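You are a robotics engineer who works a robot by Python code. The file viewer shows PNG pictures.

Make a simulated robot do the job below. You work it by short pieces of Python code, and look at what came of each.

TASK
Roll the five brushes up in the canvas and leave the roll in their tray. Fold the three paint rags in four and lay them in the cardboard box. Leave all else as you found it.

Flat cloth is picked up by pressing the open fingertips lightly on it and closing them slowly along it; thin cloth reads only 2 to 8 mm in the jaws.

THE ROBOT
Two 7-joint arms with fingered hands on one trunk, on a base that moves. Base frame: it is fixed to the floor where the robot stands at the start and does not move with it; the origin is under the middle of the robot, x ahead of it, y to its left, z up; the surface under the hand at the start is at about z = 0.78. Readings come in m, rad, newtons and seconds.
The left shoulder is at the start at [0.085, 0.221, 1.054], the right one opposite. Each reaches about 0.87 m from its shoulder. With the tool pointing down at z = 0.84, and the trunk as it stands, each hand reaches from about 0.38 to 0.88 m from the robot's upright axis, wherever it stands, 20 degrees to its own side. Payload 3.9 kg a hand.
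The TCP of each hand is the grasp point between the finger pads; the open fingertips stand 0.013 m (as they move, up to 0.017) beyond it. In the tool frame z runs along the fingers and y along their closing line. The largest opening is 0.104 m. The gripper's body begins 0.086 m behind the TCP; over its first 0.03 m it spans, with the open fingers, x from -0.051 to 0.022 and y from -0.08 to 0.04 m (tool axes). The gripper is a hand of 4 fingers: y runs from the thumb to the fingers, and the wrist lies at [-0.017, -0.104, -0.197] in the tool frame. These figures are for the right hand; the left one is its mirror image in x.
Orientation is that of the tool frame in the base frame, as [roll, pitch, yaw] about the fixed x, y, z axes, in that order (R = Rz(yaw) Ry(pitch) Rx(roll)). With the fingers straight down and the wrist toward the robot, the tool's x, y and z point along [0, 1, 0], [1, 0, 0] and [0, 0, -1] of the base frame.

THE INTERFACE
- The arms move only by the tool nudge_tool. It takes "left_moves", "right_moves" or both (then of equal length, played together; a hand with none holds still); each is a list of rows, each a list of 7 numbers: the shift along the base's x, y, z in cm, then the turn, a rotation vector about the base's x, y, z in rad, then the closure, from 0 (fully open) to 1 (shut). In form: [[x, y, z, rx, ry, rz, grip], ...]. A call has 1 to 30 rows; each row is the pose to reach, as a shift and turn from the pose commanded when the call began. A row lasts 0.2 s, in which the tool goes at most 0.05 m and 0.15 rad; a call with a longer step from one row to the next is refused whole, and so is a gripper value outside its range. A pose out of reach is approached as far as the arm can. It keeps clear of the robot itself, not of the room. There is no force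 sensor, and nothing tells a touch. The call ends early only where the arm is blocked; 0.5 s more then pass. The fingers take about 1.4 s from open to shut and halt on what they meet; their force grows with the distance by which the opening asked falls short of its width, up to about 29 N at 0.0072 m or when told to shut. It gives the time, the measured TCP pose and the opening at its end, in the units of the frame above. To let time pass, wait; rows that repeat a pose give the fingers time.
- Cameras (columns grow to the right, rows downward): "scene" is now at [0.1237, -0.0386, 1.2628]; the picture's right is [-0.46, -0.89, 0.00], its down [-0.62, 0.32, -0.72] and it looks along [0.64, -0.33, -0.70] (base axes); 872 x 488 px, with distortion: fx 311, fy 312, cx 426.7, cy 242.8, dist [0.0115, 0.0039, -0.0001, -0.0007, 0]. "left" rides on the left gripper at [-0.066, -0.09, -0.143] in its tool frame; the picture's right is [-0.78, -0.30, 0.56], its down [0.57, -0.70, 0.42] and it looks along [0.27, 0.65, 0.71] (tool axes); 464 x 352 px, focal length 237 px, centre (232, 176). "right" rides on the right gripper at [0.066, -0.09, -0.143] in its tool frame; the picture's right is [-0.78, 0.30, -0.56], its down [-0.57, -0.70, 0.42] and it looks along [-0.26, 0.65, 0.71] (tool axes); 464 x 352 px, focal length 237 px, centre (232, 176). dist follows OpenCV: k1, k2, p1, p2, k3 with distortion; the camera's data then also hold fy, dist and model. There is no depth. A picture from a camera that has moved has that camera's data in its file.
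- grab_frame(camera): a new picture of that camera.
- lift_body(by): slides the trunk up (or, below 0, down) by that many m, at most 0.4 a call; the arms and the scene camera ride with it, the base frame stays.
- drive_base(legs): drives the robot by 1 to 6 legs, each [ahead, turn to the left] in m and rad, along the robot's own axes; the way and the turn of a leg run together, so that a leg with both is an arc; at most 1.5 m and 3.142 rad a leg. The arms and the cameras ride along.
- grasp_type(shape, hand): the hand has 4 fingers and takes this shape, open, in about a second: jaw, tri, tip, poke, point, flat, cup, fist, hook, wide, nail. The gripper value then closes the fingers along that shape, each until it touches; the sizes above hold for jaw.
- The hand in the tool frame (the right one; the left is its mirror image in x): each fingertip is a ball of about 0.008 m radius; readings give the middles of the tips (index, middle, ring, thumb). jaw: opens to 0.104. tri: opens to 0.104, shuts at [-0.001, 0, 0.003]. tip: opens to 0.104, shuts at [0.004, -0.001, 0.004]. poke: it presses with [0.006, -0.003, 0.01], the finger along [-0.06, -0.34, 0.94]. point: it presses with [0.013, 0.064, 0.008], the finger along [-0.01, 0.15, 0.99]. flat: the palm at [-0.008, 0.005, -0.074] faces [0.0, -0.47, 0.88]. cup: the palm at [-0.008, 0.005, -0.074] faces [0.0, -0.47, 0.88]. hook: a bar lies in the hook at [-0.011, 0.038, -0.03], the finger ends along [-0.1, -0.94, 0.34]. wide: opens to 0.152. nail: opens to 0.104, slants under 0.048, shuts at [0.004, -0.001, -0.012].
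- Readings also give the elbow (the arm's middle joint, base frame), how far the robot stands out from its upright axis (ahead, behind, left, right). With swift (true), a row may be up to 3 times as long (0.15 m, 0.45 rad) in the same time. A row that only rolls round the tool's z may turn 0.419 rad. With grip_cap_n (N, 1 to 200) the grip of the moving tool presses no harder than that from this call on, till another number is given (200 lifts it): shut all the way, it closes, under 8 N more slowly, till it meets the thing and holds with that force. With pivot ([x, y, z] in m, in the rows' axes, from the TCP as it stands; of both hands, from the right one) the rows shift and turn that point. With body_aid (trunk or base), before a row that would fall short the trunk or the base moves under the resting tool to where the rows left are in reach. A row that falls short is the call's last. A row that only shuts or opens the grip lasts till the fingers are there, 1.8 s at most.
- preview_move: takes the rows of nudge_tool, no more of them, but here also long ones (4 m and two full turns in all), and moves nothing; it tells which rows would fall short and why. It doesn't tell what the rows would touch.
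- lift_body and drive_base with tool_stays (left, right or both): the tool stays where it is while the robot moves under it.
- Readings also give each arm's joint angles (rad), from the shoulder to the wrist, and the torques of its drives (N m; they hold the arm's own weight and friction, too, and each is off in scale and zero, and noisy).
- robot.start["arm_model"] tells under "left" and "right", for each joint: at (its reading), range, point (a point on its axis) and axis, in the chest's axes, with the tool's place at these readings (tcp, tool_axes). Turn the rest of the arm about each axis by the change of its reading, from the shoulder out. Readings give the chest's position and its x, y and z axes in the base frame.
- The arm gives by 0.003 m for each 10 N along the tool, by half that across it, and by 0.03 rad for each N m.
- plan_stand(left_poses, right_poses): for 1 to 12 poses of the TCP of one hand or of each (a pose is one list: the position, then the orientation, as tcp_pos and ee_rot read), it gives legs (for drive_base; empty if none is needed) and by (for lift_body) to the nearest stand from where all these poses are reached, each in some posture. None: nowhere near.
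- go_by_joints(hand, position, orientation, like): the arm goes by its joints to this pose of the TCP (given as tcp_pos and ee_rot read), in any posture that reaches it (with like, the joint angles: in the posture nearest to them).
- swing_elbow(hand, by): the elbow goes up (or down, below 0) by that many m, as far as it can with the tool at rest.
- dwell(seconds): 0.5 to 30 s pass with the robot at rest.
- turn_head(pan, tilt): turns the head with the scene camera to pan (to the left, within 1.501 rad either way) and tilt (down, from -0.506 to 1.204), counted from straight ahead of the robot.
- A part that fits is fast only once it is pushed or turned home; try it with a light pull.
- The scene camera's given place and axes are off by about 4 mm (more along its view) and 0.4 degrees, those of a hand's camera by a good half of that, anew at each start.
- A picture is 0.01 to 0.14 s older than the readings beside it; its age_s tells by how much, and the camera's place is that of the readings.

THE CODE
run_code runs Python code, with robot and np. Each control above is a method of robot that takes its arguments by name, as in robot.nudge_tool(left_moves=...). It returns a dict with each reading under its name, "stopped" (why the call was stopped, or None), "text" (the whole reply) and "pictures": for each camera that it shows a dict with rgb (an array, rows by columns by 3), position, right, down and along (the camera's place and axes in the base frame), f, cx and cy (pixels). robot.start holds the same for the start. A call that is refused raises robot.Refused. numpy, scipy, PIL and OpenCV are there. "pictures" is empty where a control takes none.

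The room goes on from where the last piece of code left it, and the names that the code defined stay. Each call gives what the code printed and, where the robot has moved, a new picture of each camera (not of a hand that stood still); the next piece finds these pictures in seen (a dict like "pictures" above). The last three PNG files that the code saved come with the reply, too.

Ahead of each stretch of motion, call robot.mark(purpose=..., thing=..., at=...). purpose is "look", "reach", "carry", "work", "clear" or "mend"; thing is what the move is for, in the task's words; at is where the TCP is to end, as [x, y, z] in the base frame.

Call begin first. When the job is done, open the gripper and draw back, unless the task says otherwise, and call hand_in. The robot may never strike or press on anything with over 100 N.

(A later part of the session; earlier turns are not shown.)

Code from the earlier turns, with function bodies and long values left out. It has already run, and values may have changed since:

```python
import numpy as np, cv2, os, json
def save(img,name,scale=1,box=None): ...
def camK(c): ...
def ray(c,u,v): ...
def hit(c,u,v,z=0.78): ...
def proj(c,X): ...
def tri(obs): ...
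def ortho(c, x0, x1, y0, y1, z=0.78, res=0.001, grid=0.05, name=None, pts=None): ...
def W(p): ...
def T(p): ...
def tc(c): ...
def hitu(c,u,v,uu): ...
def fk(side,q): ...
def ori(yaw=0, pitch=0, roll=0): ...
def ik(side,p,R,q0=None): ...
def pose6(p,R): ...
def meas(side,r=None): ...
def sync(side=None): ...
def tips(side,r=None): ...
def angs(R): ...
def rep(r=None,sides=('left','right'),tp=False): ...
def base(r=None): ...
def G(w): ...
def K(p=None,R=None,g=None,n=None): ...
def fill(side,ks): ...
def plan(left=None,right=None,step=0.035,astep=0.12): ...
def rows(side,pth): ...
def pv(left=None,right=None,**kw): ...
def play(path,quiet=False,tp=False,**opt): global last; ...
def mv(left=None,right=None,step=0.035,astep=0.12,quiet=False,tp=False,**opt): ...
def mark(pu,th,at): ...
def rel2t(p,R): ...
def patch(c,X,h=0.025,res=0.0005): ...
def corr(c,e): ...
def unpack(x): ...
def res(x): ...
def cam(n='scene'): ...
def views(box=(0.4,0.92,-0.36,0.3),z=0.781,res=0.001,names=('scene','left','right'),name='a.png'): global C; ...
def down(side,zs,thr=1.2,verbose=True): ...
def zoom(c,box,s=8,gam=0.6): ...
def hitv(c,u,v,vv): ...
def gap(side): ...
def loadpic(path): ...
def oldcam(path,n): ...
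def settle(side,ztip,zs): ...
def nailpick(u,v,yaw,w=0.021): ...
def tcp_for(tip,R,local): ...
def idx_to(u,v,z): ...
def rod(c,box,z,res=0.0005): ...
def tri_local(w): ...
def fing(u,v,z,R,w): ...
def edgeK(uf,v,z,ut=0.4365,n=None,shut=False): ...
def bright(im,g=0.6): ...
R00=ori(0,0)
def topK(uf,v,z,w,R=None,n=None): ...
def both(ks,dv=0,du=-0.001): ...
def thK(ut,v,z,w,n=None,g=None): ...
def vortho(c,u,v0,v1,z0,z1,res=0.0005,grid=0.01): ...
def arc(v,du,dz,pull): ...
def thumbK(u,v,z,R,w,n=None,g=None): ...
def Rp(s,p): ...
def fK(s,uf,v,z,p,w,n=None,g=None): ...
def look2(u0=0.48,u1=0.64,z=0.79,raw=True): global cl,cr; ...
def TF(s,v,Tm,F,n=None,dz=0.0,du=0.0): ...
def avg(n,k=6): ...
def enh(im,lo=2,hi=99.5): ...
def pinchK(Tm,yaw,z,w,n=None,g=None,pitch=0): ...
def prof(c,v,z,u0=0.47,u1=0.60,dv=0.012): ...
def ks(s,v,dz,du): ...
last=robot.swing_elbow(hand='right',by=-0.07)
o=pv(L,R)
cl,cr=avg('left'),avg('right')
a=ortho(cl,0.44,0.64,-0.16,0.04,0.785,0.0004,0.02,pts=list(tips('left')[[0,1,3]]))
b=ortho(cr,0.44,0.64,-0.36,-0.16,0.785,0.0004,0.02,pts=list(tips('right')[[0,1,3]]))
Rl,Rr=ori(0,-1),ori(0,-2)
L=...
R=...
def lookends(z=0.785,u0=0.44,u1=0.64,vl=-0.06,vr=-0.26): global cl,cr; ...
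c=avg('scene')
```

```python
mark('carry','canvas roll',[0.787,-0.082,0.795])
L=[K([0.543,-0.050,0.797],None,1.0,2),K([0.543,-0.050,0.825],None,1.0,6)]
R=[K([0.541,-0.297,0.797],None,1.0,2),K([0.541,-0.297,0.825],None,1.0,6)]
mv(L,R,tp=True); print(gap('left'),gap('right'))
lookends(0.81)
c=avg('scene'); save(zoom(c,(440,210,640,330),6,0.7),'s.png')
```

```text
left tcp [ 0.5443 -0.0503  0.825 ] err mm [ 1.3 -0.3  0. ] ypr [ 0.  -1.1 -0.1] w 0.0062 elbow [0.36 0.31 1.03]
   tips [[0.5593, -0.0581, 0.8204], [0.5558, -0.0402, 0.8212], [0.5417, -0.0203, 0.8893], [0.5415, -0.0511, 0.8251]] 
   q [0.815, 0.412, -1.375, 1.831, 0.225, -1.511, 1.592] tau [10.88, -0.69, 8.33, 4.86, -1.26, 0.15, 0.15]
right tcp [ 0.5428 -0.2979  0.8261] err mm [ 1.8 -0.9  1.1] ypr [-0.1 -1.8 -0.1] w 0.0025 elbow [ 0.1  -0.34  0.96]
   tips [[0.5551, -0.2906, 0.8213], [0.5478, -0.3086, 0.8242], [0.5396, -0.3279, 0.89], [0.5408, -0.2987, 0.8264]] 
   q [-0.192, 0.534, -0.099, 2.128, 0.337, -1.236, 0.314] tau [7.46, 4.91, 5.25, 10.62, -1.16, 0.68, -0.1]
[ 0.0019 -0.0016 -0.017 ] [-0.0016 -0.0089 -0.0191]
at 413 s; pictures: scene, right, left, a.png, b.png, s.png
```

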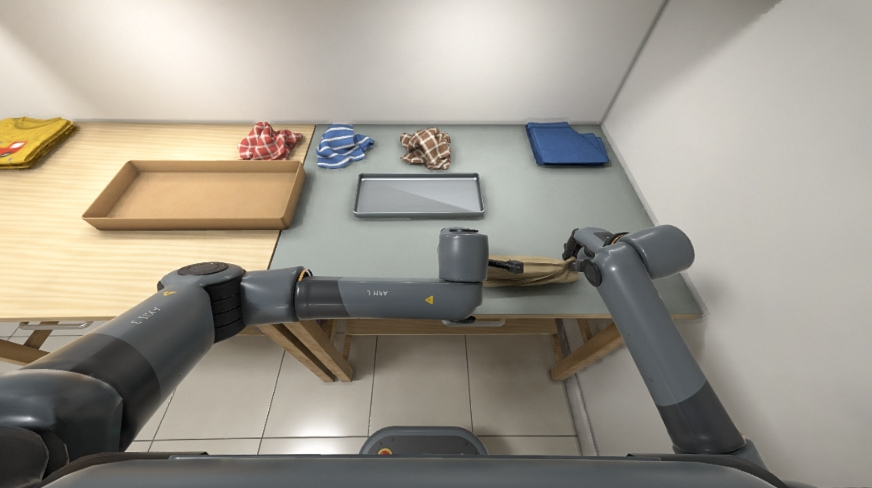

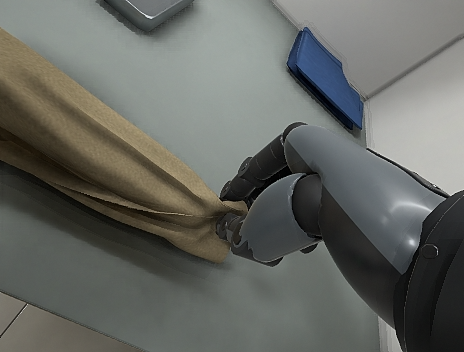

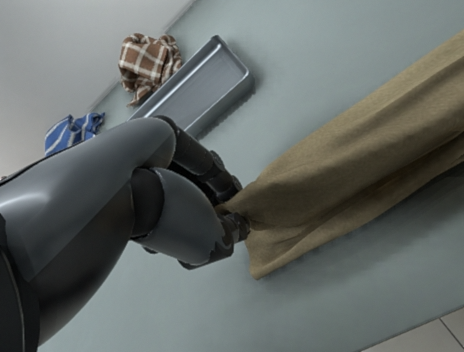

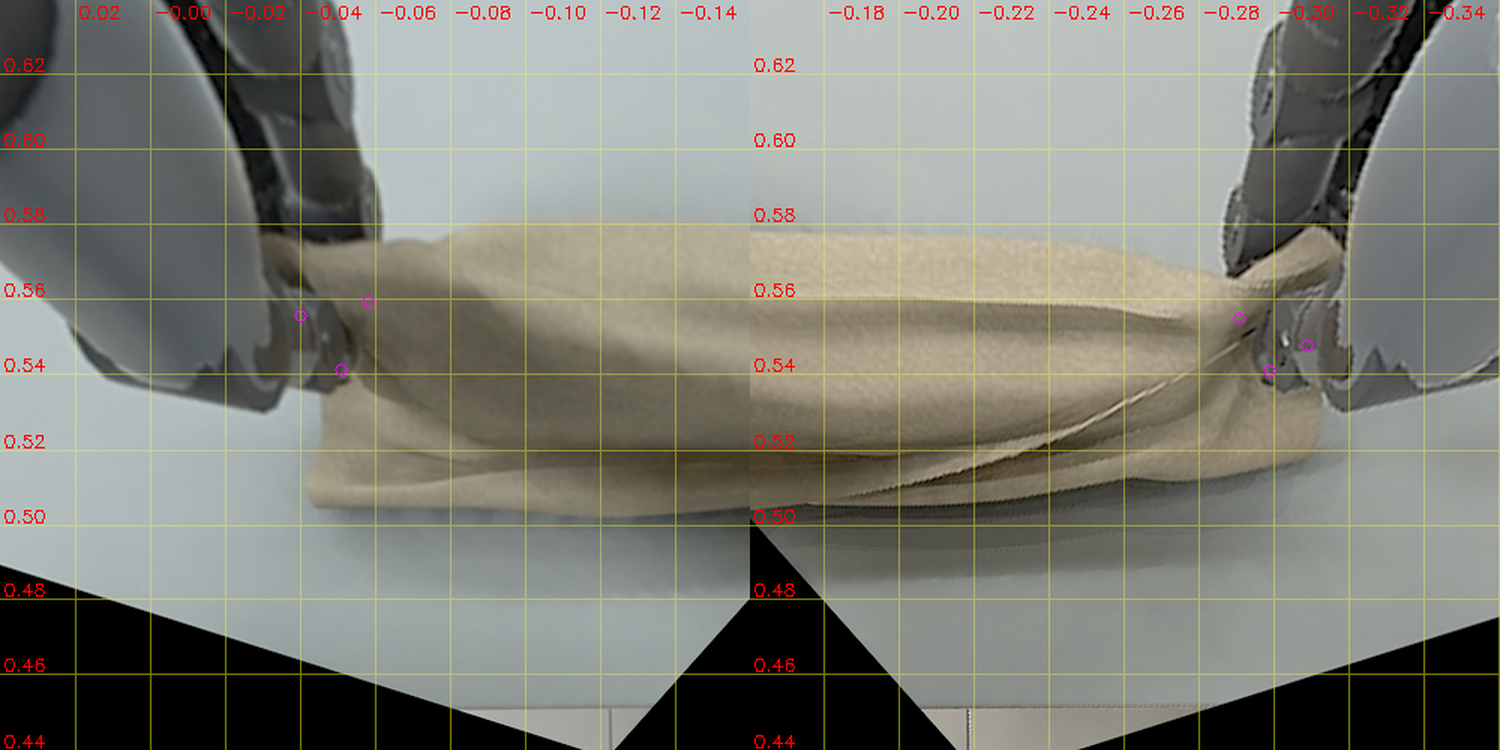

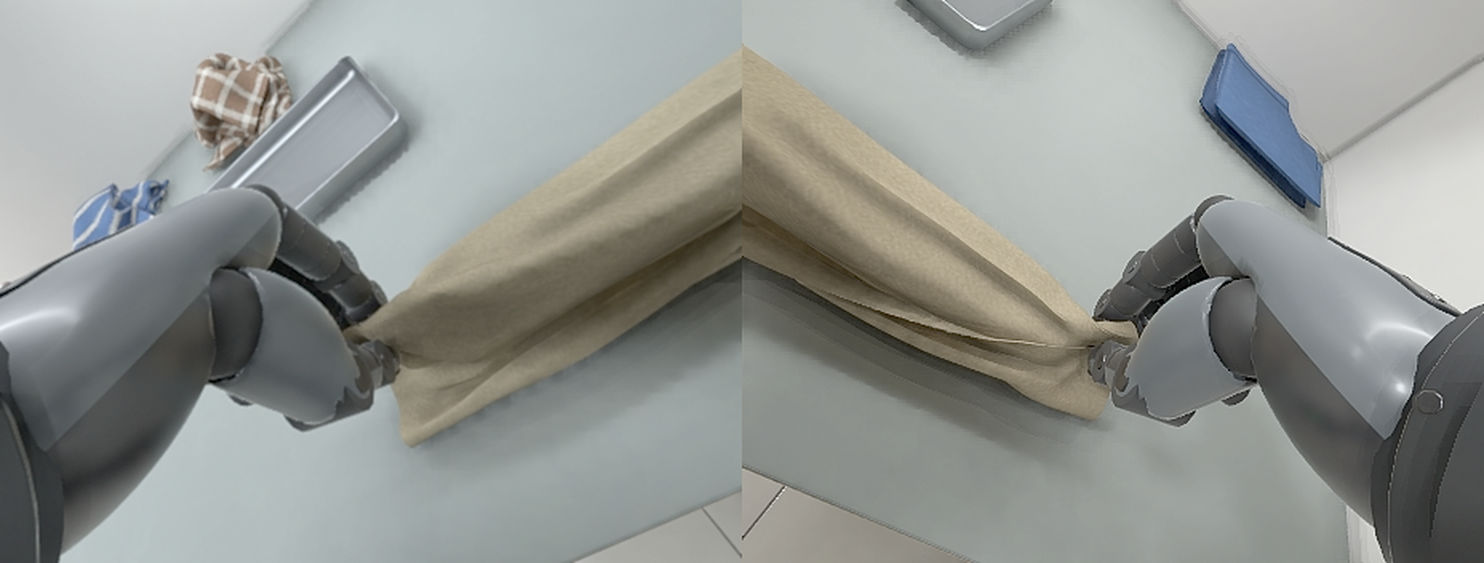

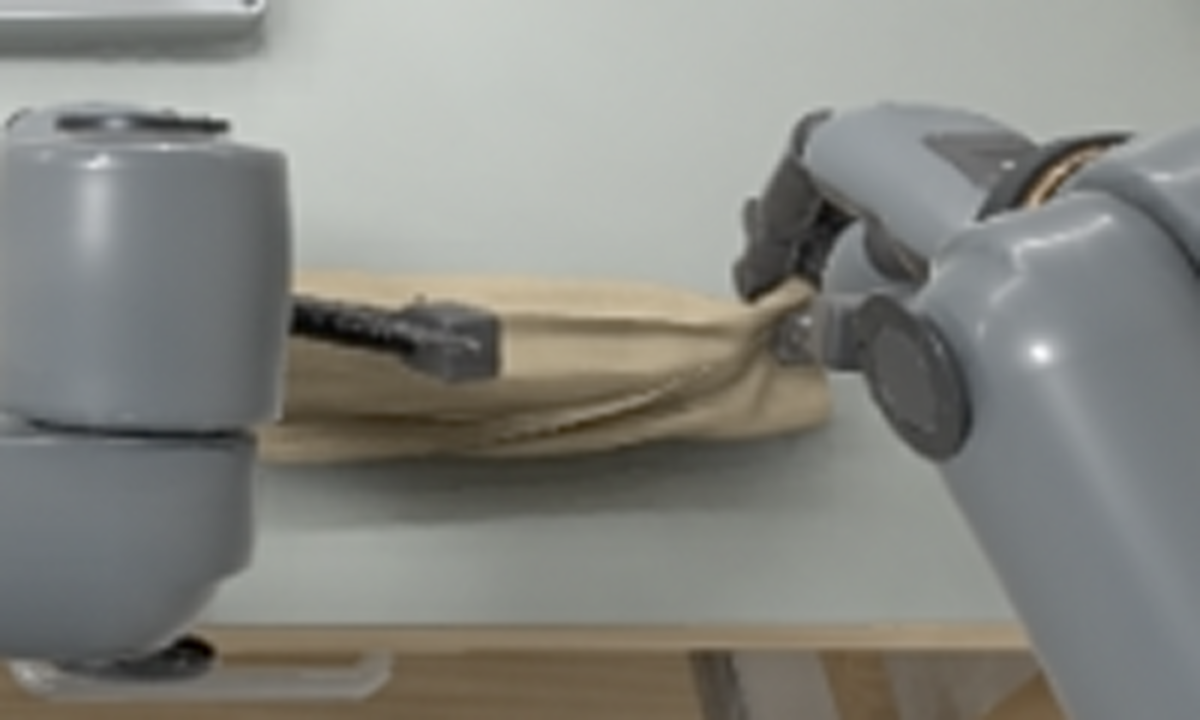

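```python
im=ortho(c,0.66,0.92,-0.18,0.26,0.80,0.0004,0.02); save(bright(im),'a.png',1.0)
dv=0.216
L=[K([0.60,-0.050+0.05,0.862],ori(0,5),1.0),K([0.80,-0.050+dv,0.862],ori(0,22),1.0),K([0.80,-0.050+dv,0.80],ori(0,22),1.0)]
R=[K([0.598,-0.297+0.05,0.862],ori(0,4),1.0),K([0.798,-0.297+dv,0.862],ori(0,21),1.0),K([0.798,-0.297+dv,0.80],ori(0,21),1.0)]
o=pv(L,R)
```

```text
every row is in reach
left fingertips at the last pose, as now bent (base frame): [[0.829, -0.027, 0.802], [0.83, -0.008, 0.801], [0.796, 0.019, 0.858], [0.813, -0.017, 0.799]]
right fingertips at the last pose, as now bent (base frame): [[0.776, -0.251, 0.801], [0.764, -0.268, 0.801], [0.728, -0.279, 0.858], [0.76, -0.255, 0.8]]
at 414 s; pictures: scene, a.png
```

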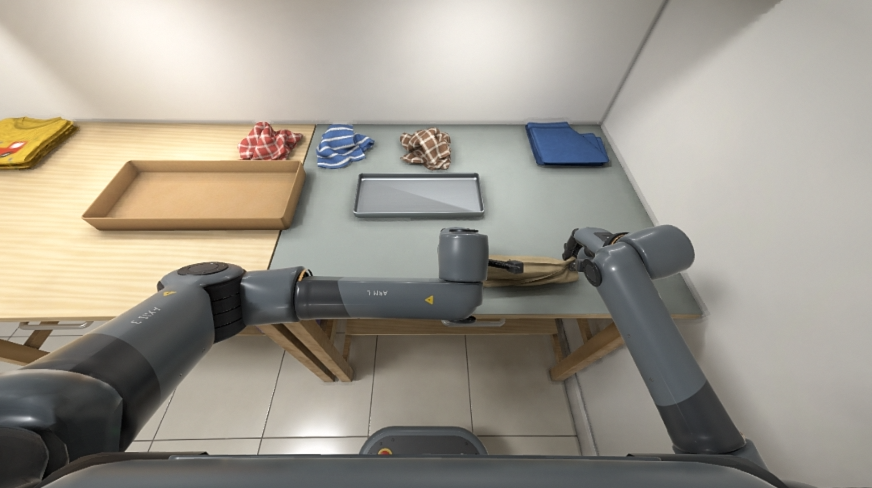

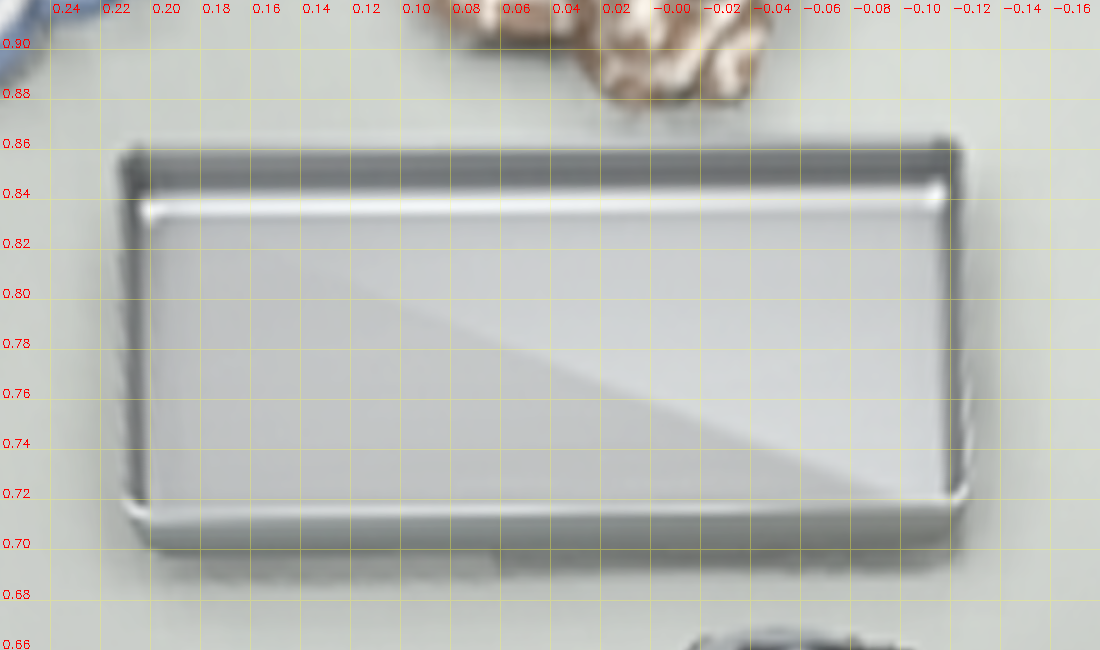

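```python
L=[K([0.575,-0.025,0.855],ori(0,2),1.0,3),K([0.70,0.09,0.865],ori(0,12),1.0,7),K([0.78,0.152,0.862],ori(0,20),1.0,5),K([0.805,-0.050+dv,0.848],ori(0,24),1.0,3)]
R=[K([0.573,-0.272,0.855],ori(0,1),1.0,3),K([0.698,0.09-0.247,0.865],ori(0,11),1.0,7),K([0.779,0.152-0.247,0.862],ori(0,19),1.0,5),K([0.805,-0.297+dv,0.848],ori(0,23),1.0,3)]
mv(L,R,tp=True); print(gap('left'),gap('right'))
lookends(0.83,0.69,0.89,0.156,-0.044)
c=avg('scene'); save(zoom(c,(330,120,530,240),6,0.7),'s.png')
```

```text
left tcp [0.804  0.1646 0.8476] err mm [-1.  -1.4 -0.4] ypr [-0.  23.8  0.2] w 0.006 elbow [0.36 0.38 1.07]
   tips [[0.8199, 0.1569, 0.848], [0.8161, 0.1747, 0.849], [0.7746, 0.1942, 0.905], [0.8024, 0.1636, 0.8467]] 
   q [0.824, 0.702, -1.211, 1.318, -0.086, -0.721, 1.553] tau [15.27, 5.96, 9.51, 2.88, -0.8, 0.05, 0.35]
right tcp [ 0.8059 -0.0809  0.8494] err mm [0.9 0.1 1.4] ypr [ 0.  23.2  0. ] w 0.0018 elbow [ 0.31 -0.23  0.97]
   tips [[0.8191, -0.0734, 0.8502], [0.8113, -0.0915, 0.8498], [0.7762, -0.111, 0.9059], [0.8039, -0.0797, 0.8484]] 
   q [0.538, 0.208, -0.529, 1.215, -0.293, -0.742, 0.892] tau [16.32, 0.15, 4.7, 11.8, -1.32, 0.71, -0.15]
[ 0.0005 -0.0026 -0.018 ] [-0.0013 -0.0086 -0.0188]
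at 419 s; pictures: scene, right, left, a.png, b.png, s.png
```

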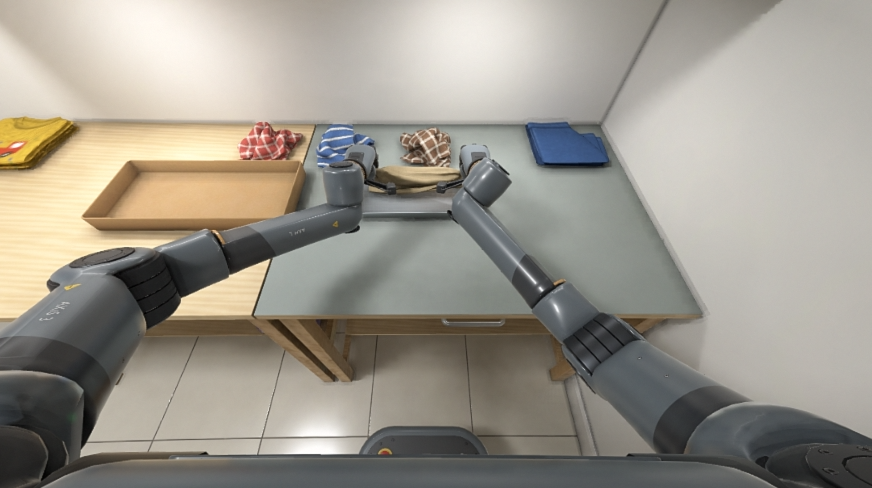

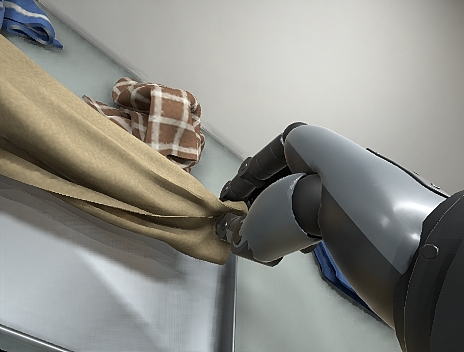

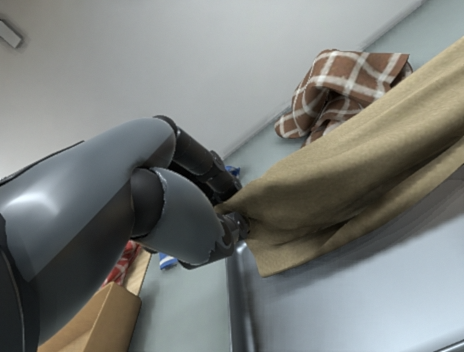

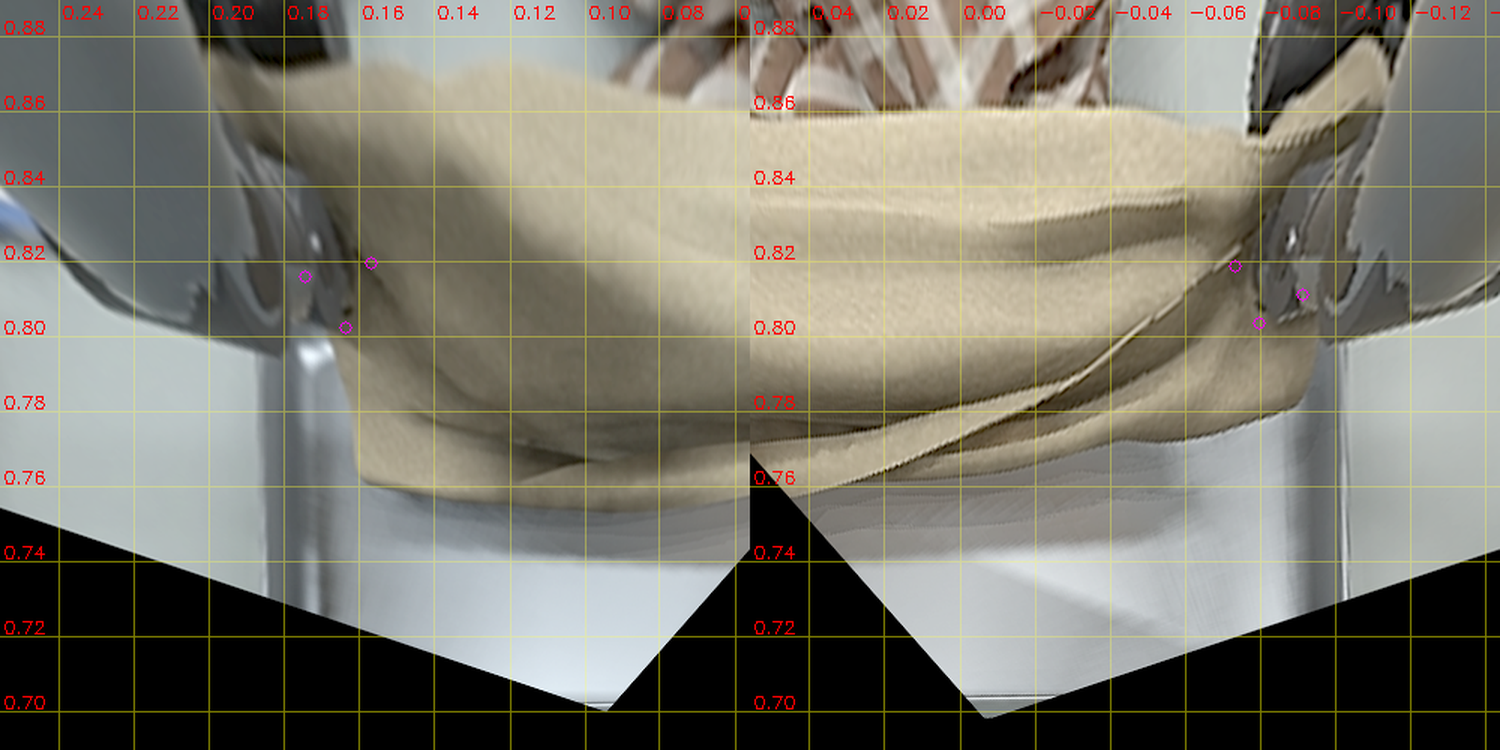

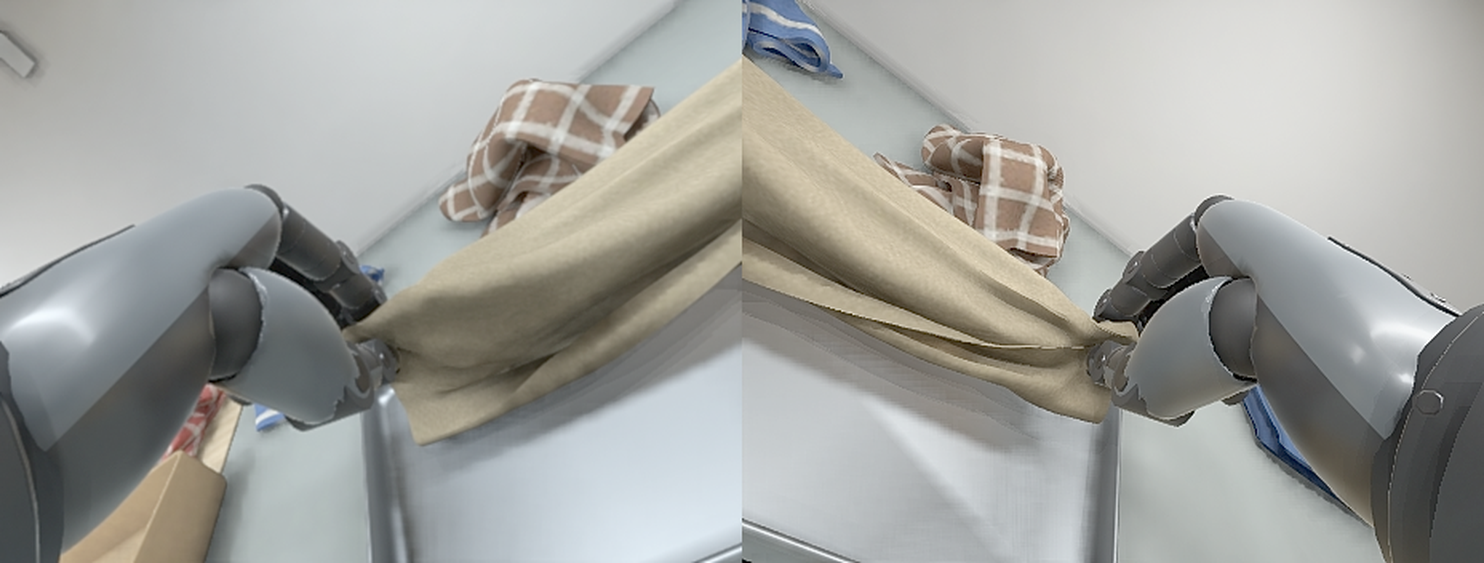

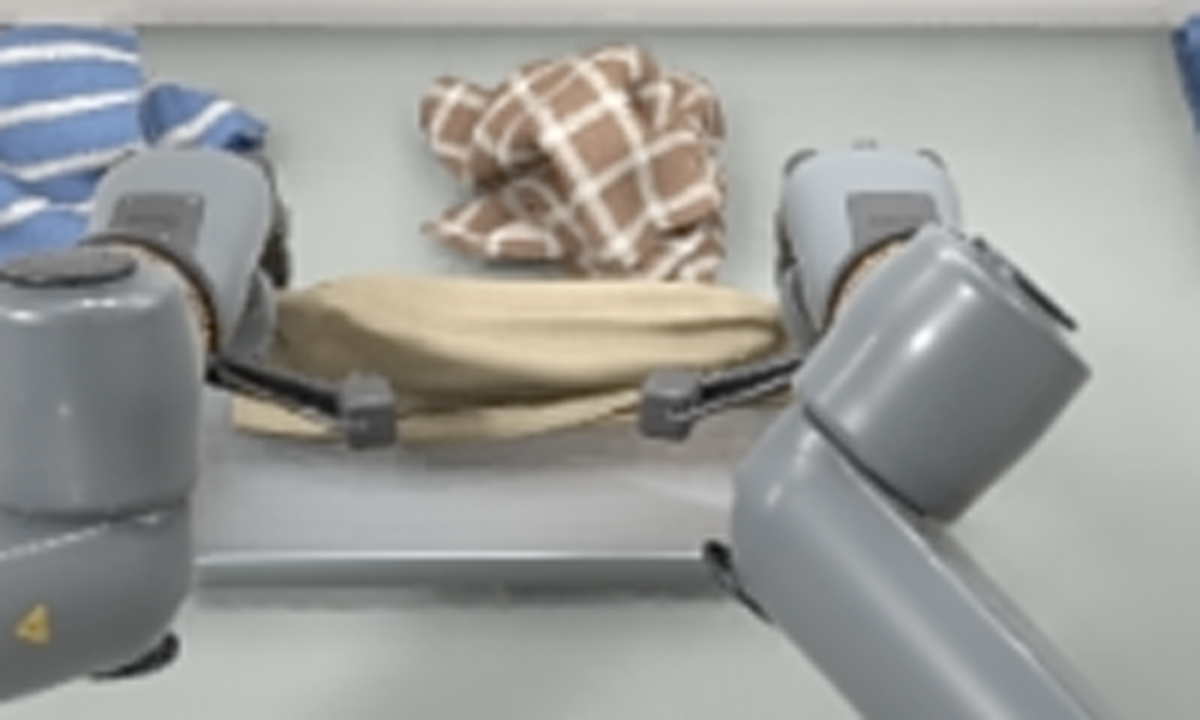

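```python
print(tri([(cl,261,278),(c,369.5,190.8)]))
vl_,vr_=-0.050+dv,-0.297+dv
L=[K([0.810,vl_,0.826],ori(0,28),1.0,4),K([0.795,vl_,0.812],ori(0,28),1.0,4),K([0.773,vl_,0.802],ori(0,26),1.0,5)]
R=[K([0.810,vr_,0.824],ori(0,28),1.0,4),K([0.795,vr_,0.811],ori(0,28),1.0,4),K([0.773,vr_,0.802],ori(0,26),1.0,5)]
mv(L,R,tp=True); print(gap('left'),gap('right'))
lookends(0.795,0.69,0.89,0.156,-0.044)
c=avg('scene'); save(zoom(c,(330,130,530,250),6,0.7),'s.png')
```

```text
(array([0.7843, 0.1734, 0.8059]), [0.0005618441409240612, 0.0005618441409239703])
left tcp [0.7721 0.1651 0.8029] err mm [-0.9 -0.9  0.9] ypr [-0.1 25.9 -0.3] w 0.006 elbow [0.33 0.38 1.04]
   tips [[0.7879, 0.1573, 0.804], [0.7842, 0.1751, 0.8047], [0.7407, 0.1953, 0.8589], [0.7706, 0.1641, 0.8019]] 
   q [0.7, 0.681, -1.203, 1.306, -0.328, -0.7, 1.716] tau [14.69, 5.56, 8.29, 3.56, -0.55, 0.02, 0.18]
right tcp [ 0.7745 -0.0804  0.8016] err mm [ 1.5  0.6 -0.4] ypr [-0.4 26.3  0.1] w 0.0018 elbow [ 0.28 -0.23  0.96]
   tips [[0.7876, -0.0731, 0.8032], [0.7796, -0.0923, 0.8019], [0.7415, -0.1104, 0.8564], [0.7725, -0.0792, 0.8005]] 
   q [0.41, 0.222, -0.576, 1.213, -0.525, -0.627, 1.11] tau [14.68, -2.09, 3.76, 11.27, -1.15, 0.49, -0.12]
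[ 0.0005 -0.0026 -0.018 ] [-0.0013 -0.0089 -0.0188]
at 422 s; pictures: scene, right, left, a.png, b.png, s.png
```

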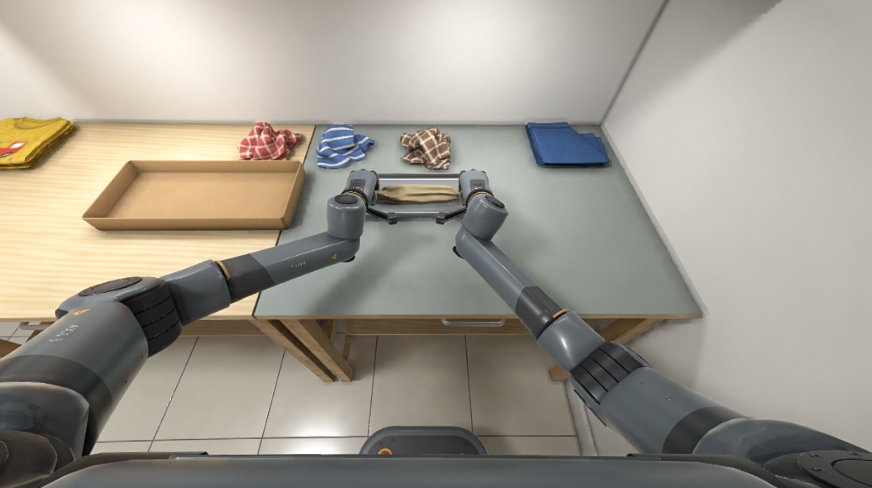

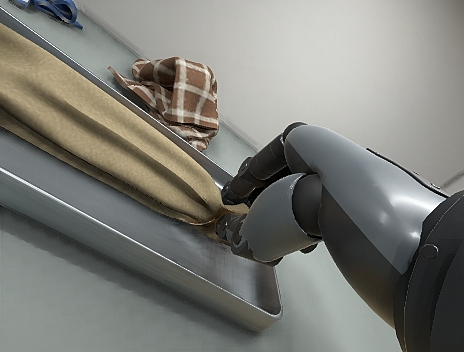

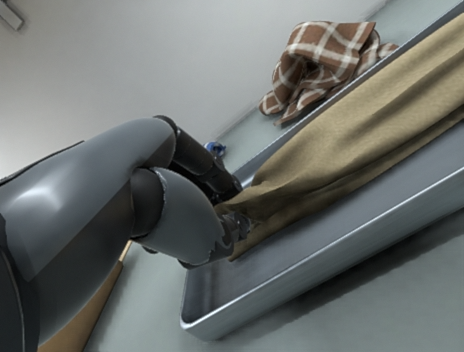

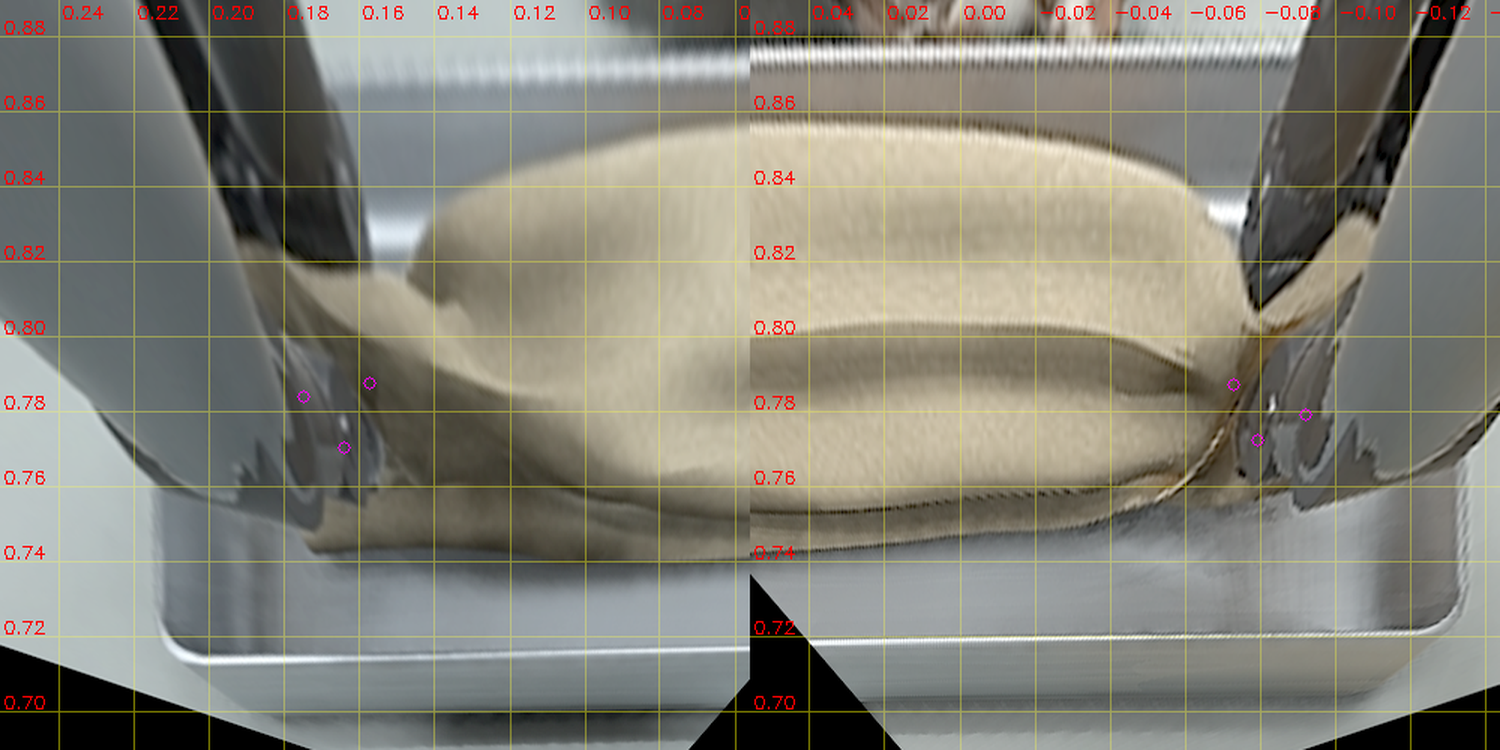

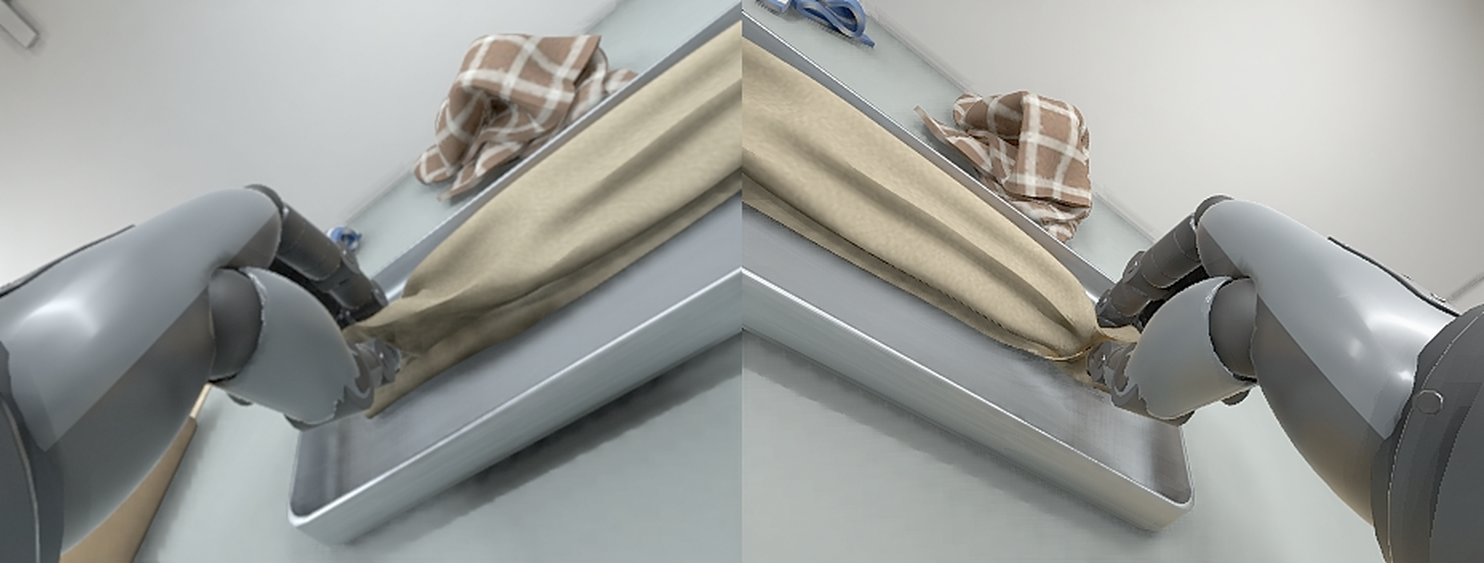

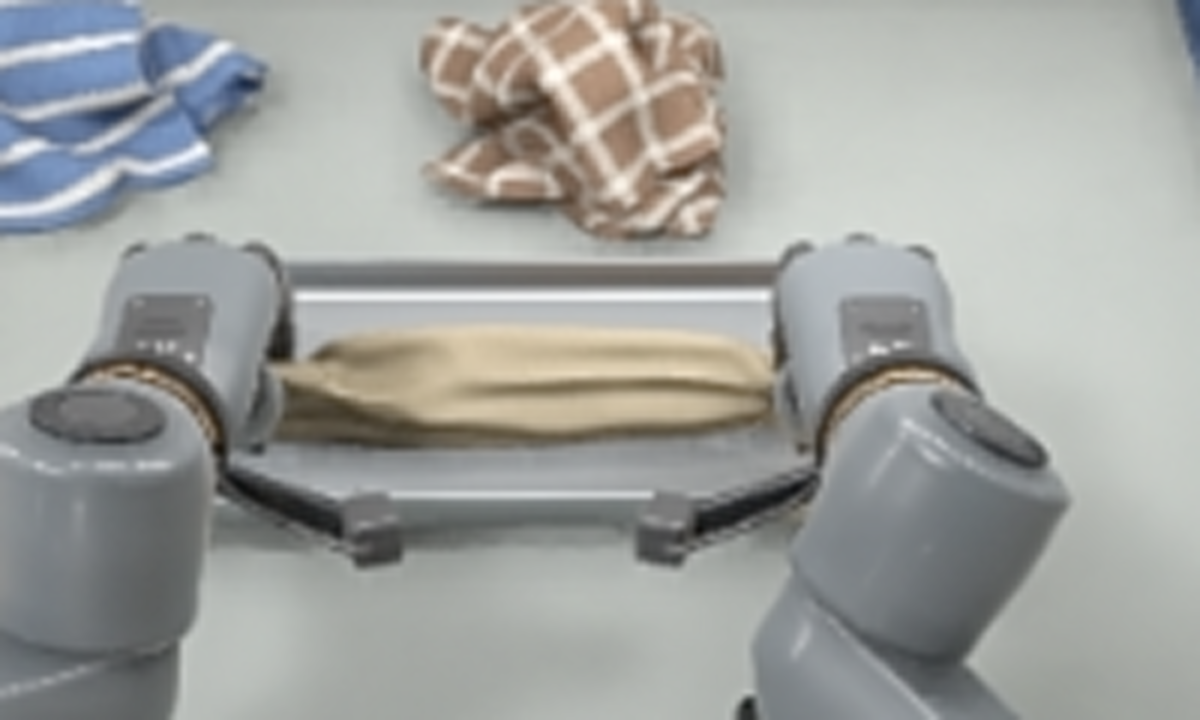

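```python
mark('clear','canvas roll',[0.77,-0.11,0.90])
L=[K([0.778,vl_+0.001,0.806],ori(0,18),G(0.04),4),K([0.778,vl_+0.008,0.84],ori(0,14),G(0.045),3),K([0.77,vl_+0.03,0.90],ori(0,14),G(0.05),3)]
R=[K([0.778,vr_-0.001,0.806],ori(0,18),G(0.04),4),K([0.778,vr_-0.008,0.84],ori(0,14),G(0.045),3),K([0.77,vr_-0.03,0.90],ori(0,14),G(0.05),3)]
mv(L,R)
lookends(0.795,0.69,0.89,0.136,-0.054)
c=avg('scene'); save(zoom(c,(330,110,530,240),6,0.7),'s.png')
```

```text
left tcp [0.768  0.1943 0.8996] err mm [-2.  -1.7 -0.4] ypr [-0.1 14.1 -0.1] w 0.0486 elbow [0.35 0.43 1.12]
right tcp [ 0.7711 -0.1093  0.9009] err mm [1.1 1.7 0.9] ypr [-0.1 14.2  0.2] w 0.0483 elbow [ 0.32 -0.27  0.98]
at 424 s; pictures: scene, right, left, a.png, b.png, s.png
```

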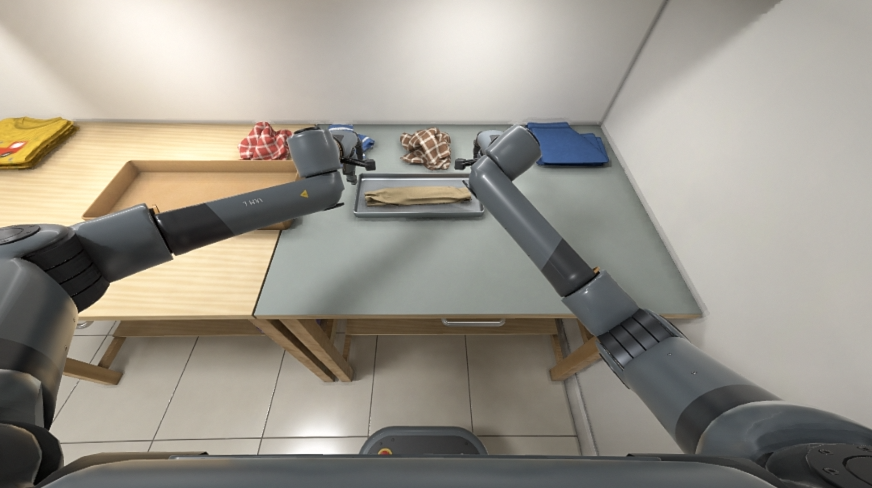

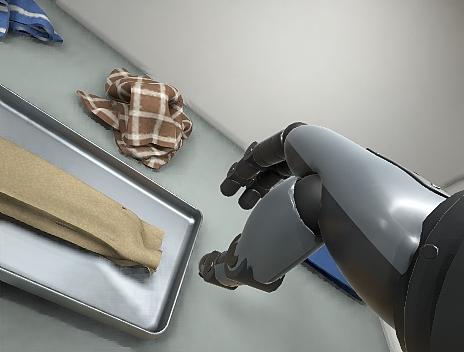

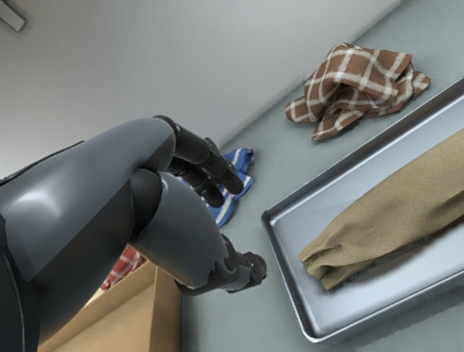

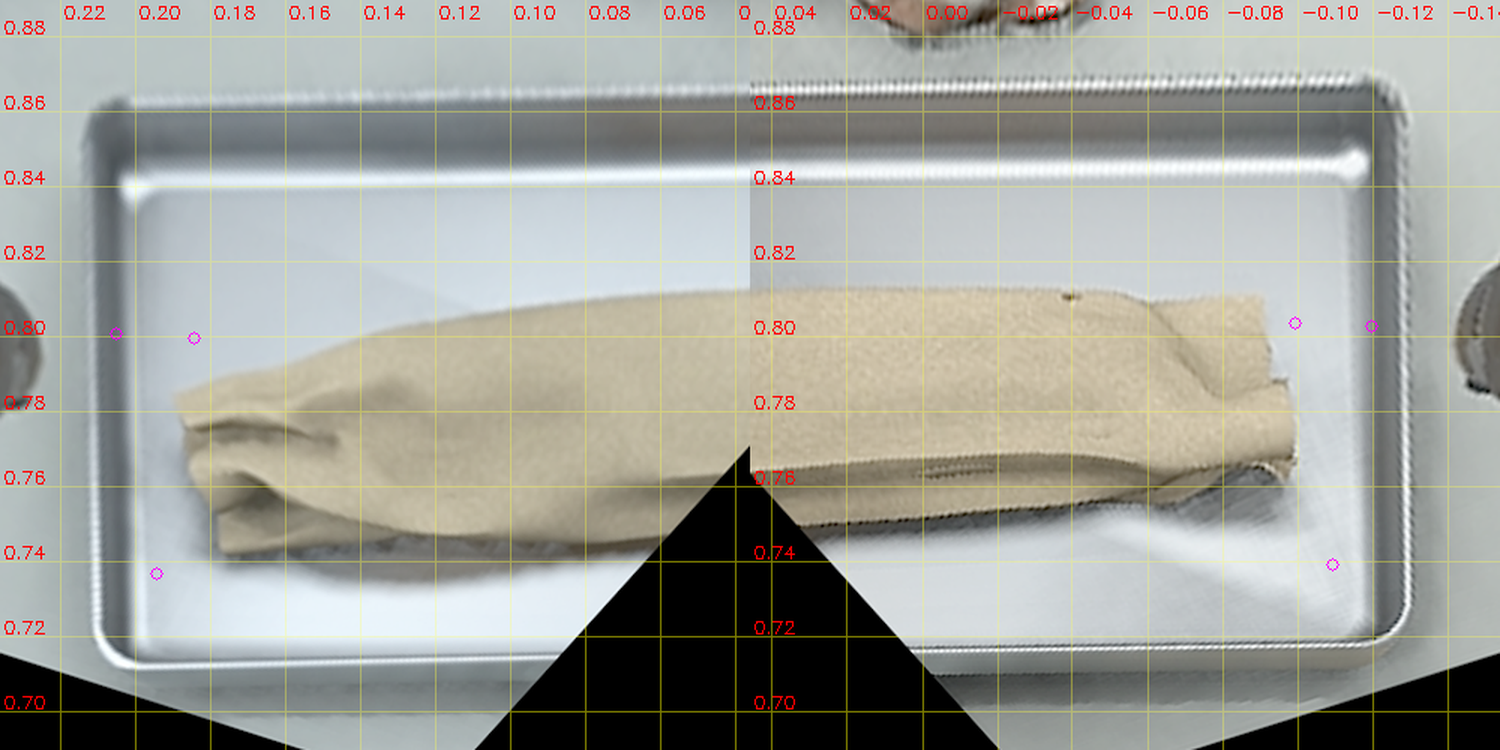

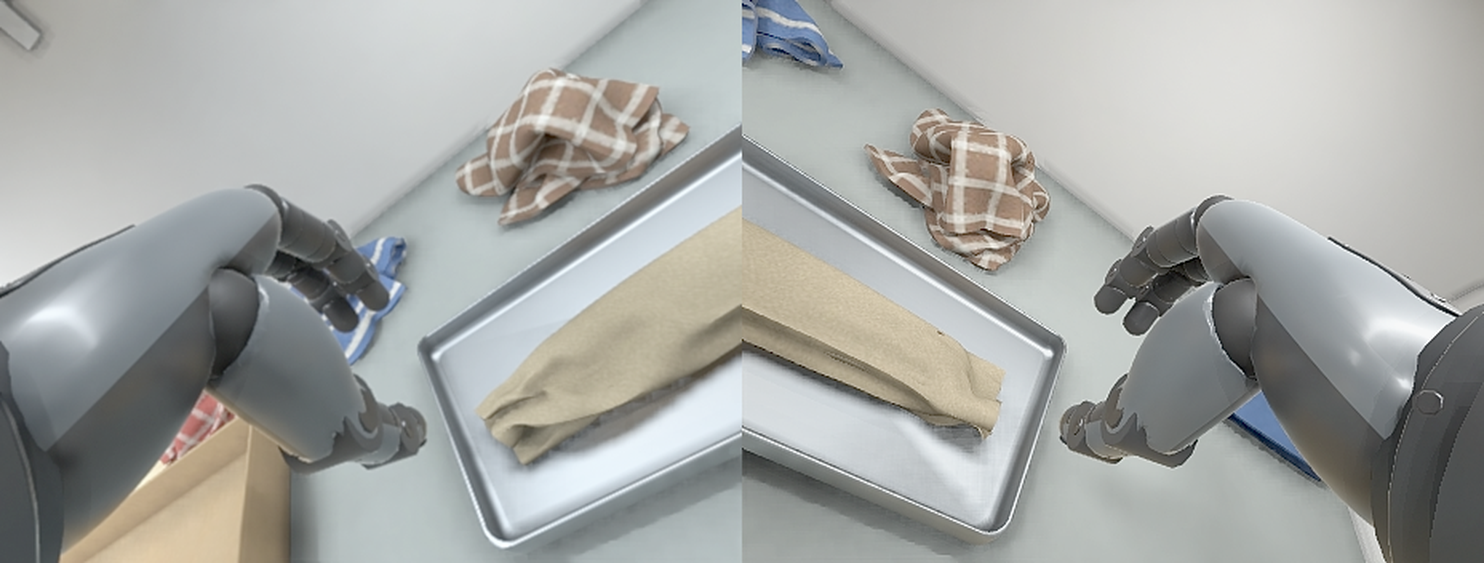

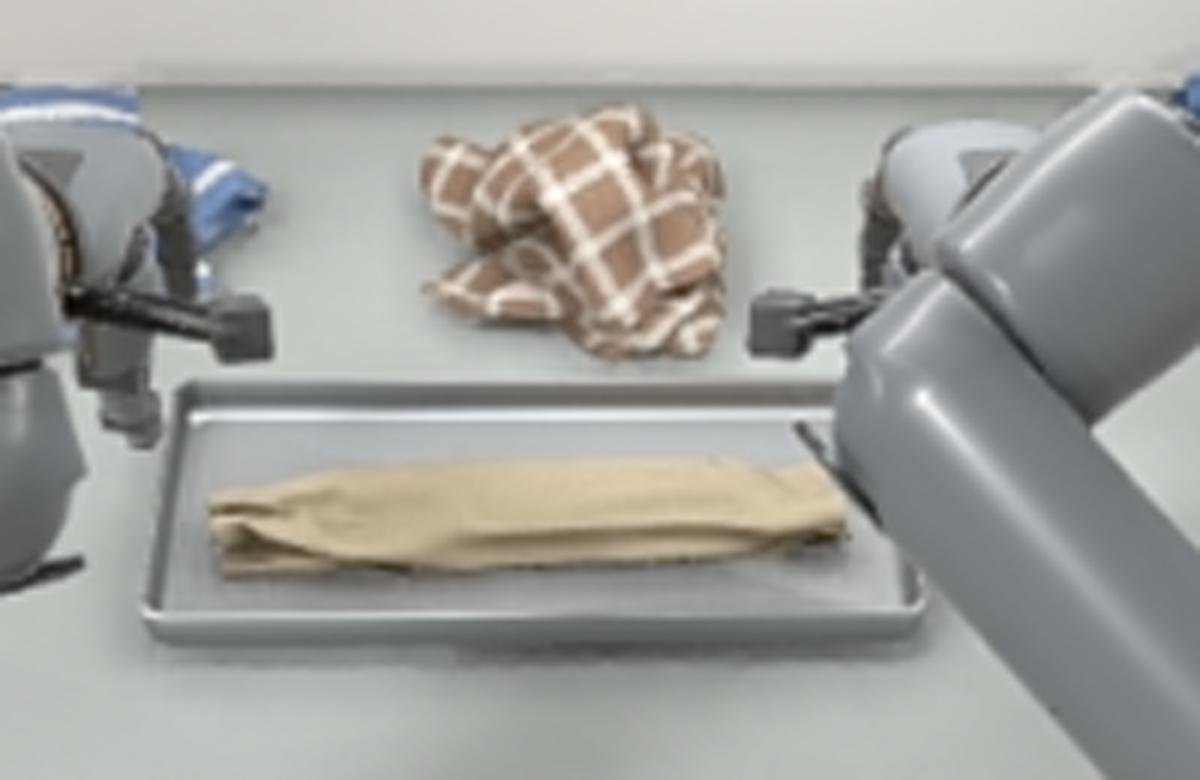

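```python
cl,cr,c=avg('left',8),avg('right',8),avg('scene',8)
save(zoom(cl,(275,30,440,150),8,0.7),'a.png'); save(zoom(cr,(65,55,205,180),8,0.7),'b.png'); save(zoom(c,(390,118,465,178),14,0.7),'s.png')
print(last['text'])
```

```text
time: 424.2
left_tcp_pos: [0.792, 0.0193, 0.8996]
left_ee_rot: [2.895, 0.001, 1.346]
left_width: 0.0486
left_shape: tri
left_fingertips: [[-0.0099, 0.0315, 0.0048], [0.0106, 0.0331, 0.0039], [0.0302, -0.0073, -0.0538], [0.0, -0.0327, 0.0026]]
left_joint angles: [0.899, 0.927, -1.201, 1.627, 0.333, -0.871, 1.326]
left_joint torques: [15.76, 5.93, 10.42, 2.13, -0.92, 0.3, 0.22]
left_elbow: [0.4387, 0.339, 1.1157]
right_tcp_pos: [0.7277, -0.2774, 0.9009]
right_ee_rot: [2.894, -0.003, 1.345]
right_width: 0.0483
right_shape: tri
right_fingertips: [[0.0101, 0.0327, 0.004], [-0.0104, 0.0319, 0.0045], [-0.0302, -0.0066, -0.0542], [-0.0004, -0.0332, 0.0025]]
right_joint angles: [0.541, 0.363, -0.522, 1.52, 0.033, -1.072, 0.73]
right_joint torques: [15.52, 1.83, 5.81, 10.78, -1.33, 0.63, -0.08]
right_elbow: [0.249, -0.3322, 0.9835]
left joints allow a turn about the tool's z of: [0.698, -2.094]
right joints allow a turn about the tool's z of: [1.92, -1.92]
trunk travel left (down, up): [-0.659, 0.281]
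robot x, y, heading: [0.067, 0.0132, -0.225]
stands out: [0.766, 0.238, 0.474, 0.372]
chest position: [0.0657, 0.0108, 1.2056]
chest axes: [[0.9751, -0.222, 0.0002], [0.222, 0.9751, 0.0], [-0.0002, 0.0001, 1.0]]
head pan, tilt: [0.0, 0.949]
at 424 s; pictures: a.png, b.png, s.png
```

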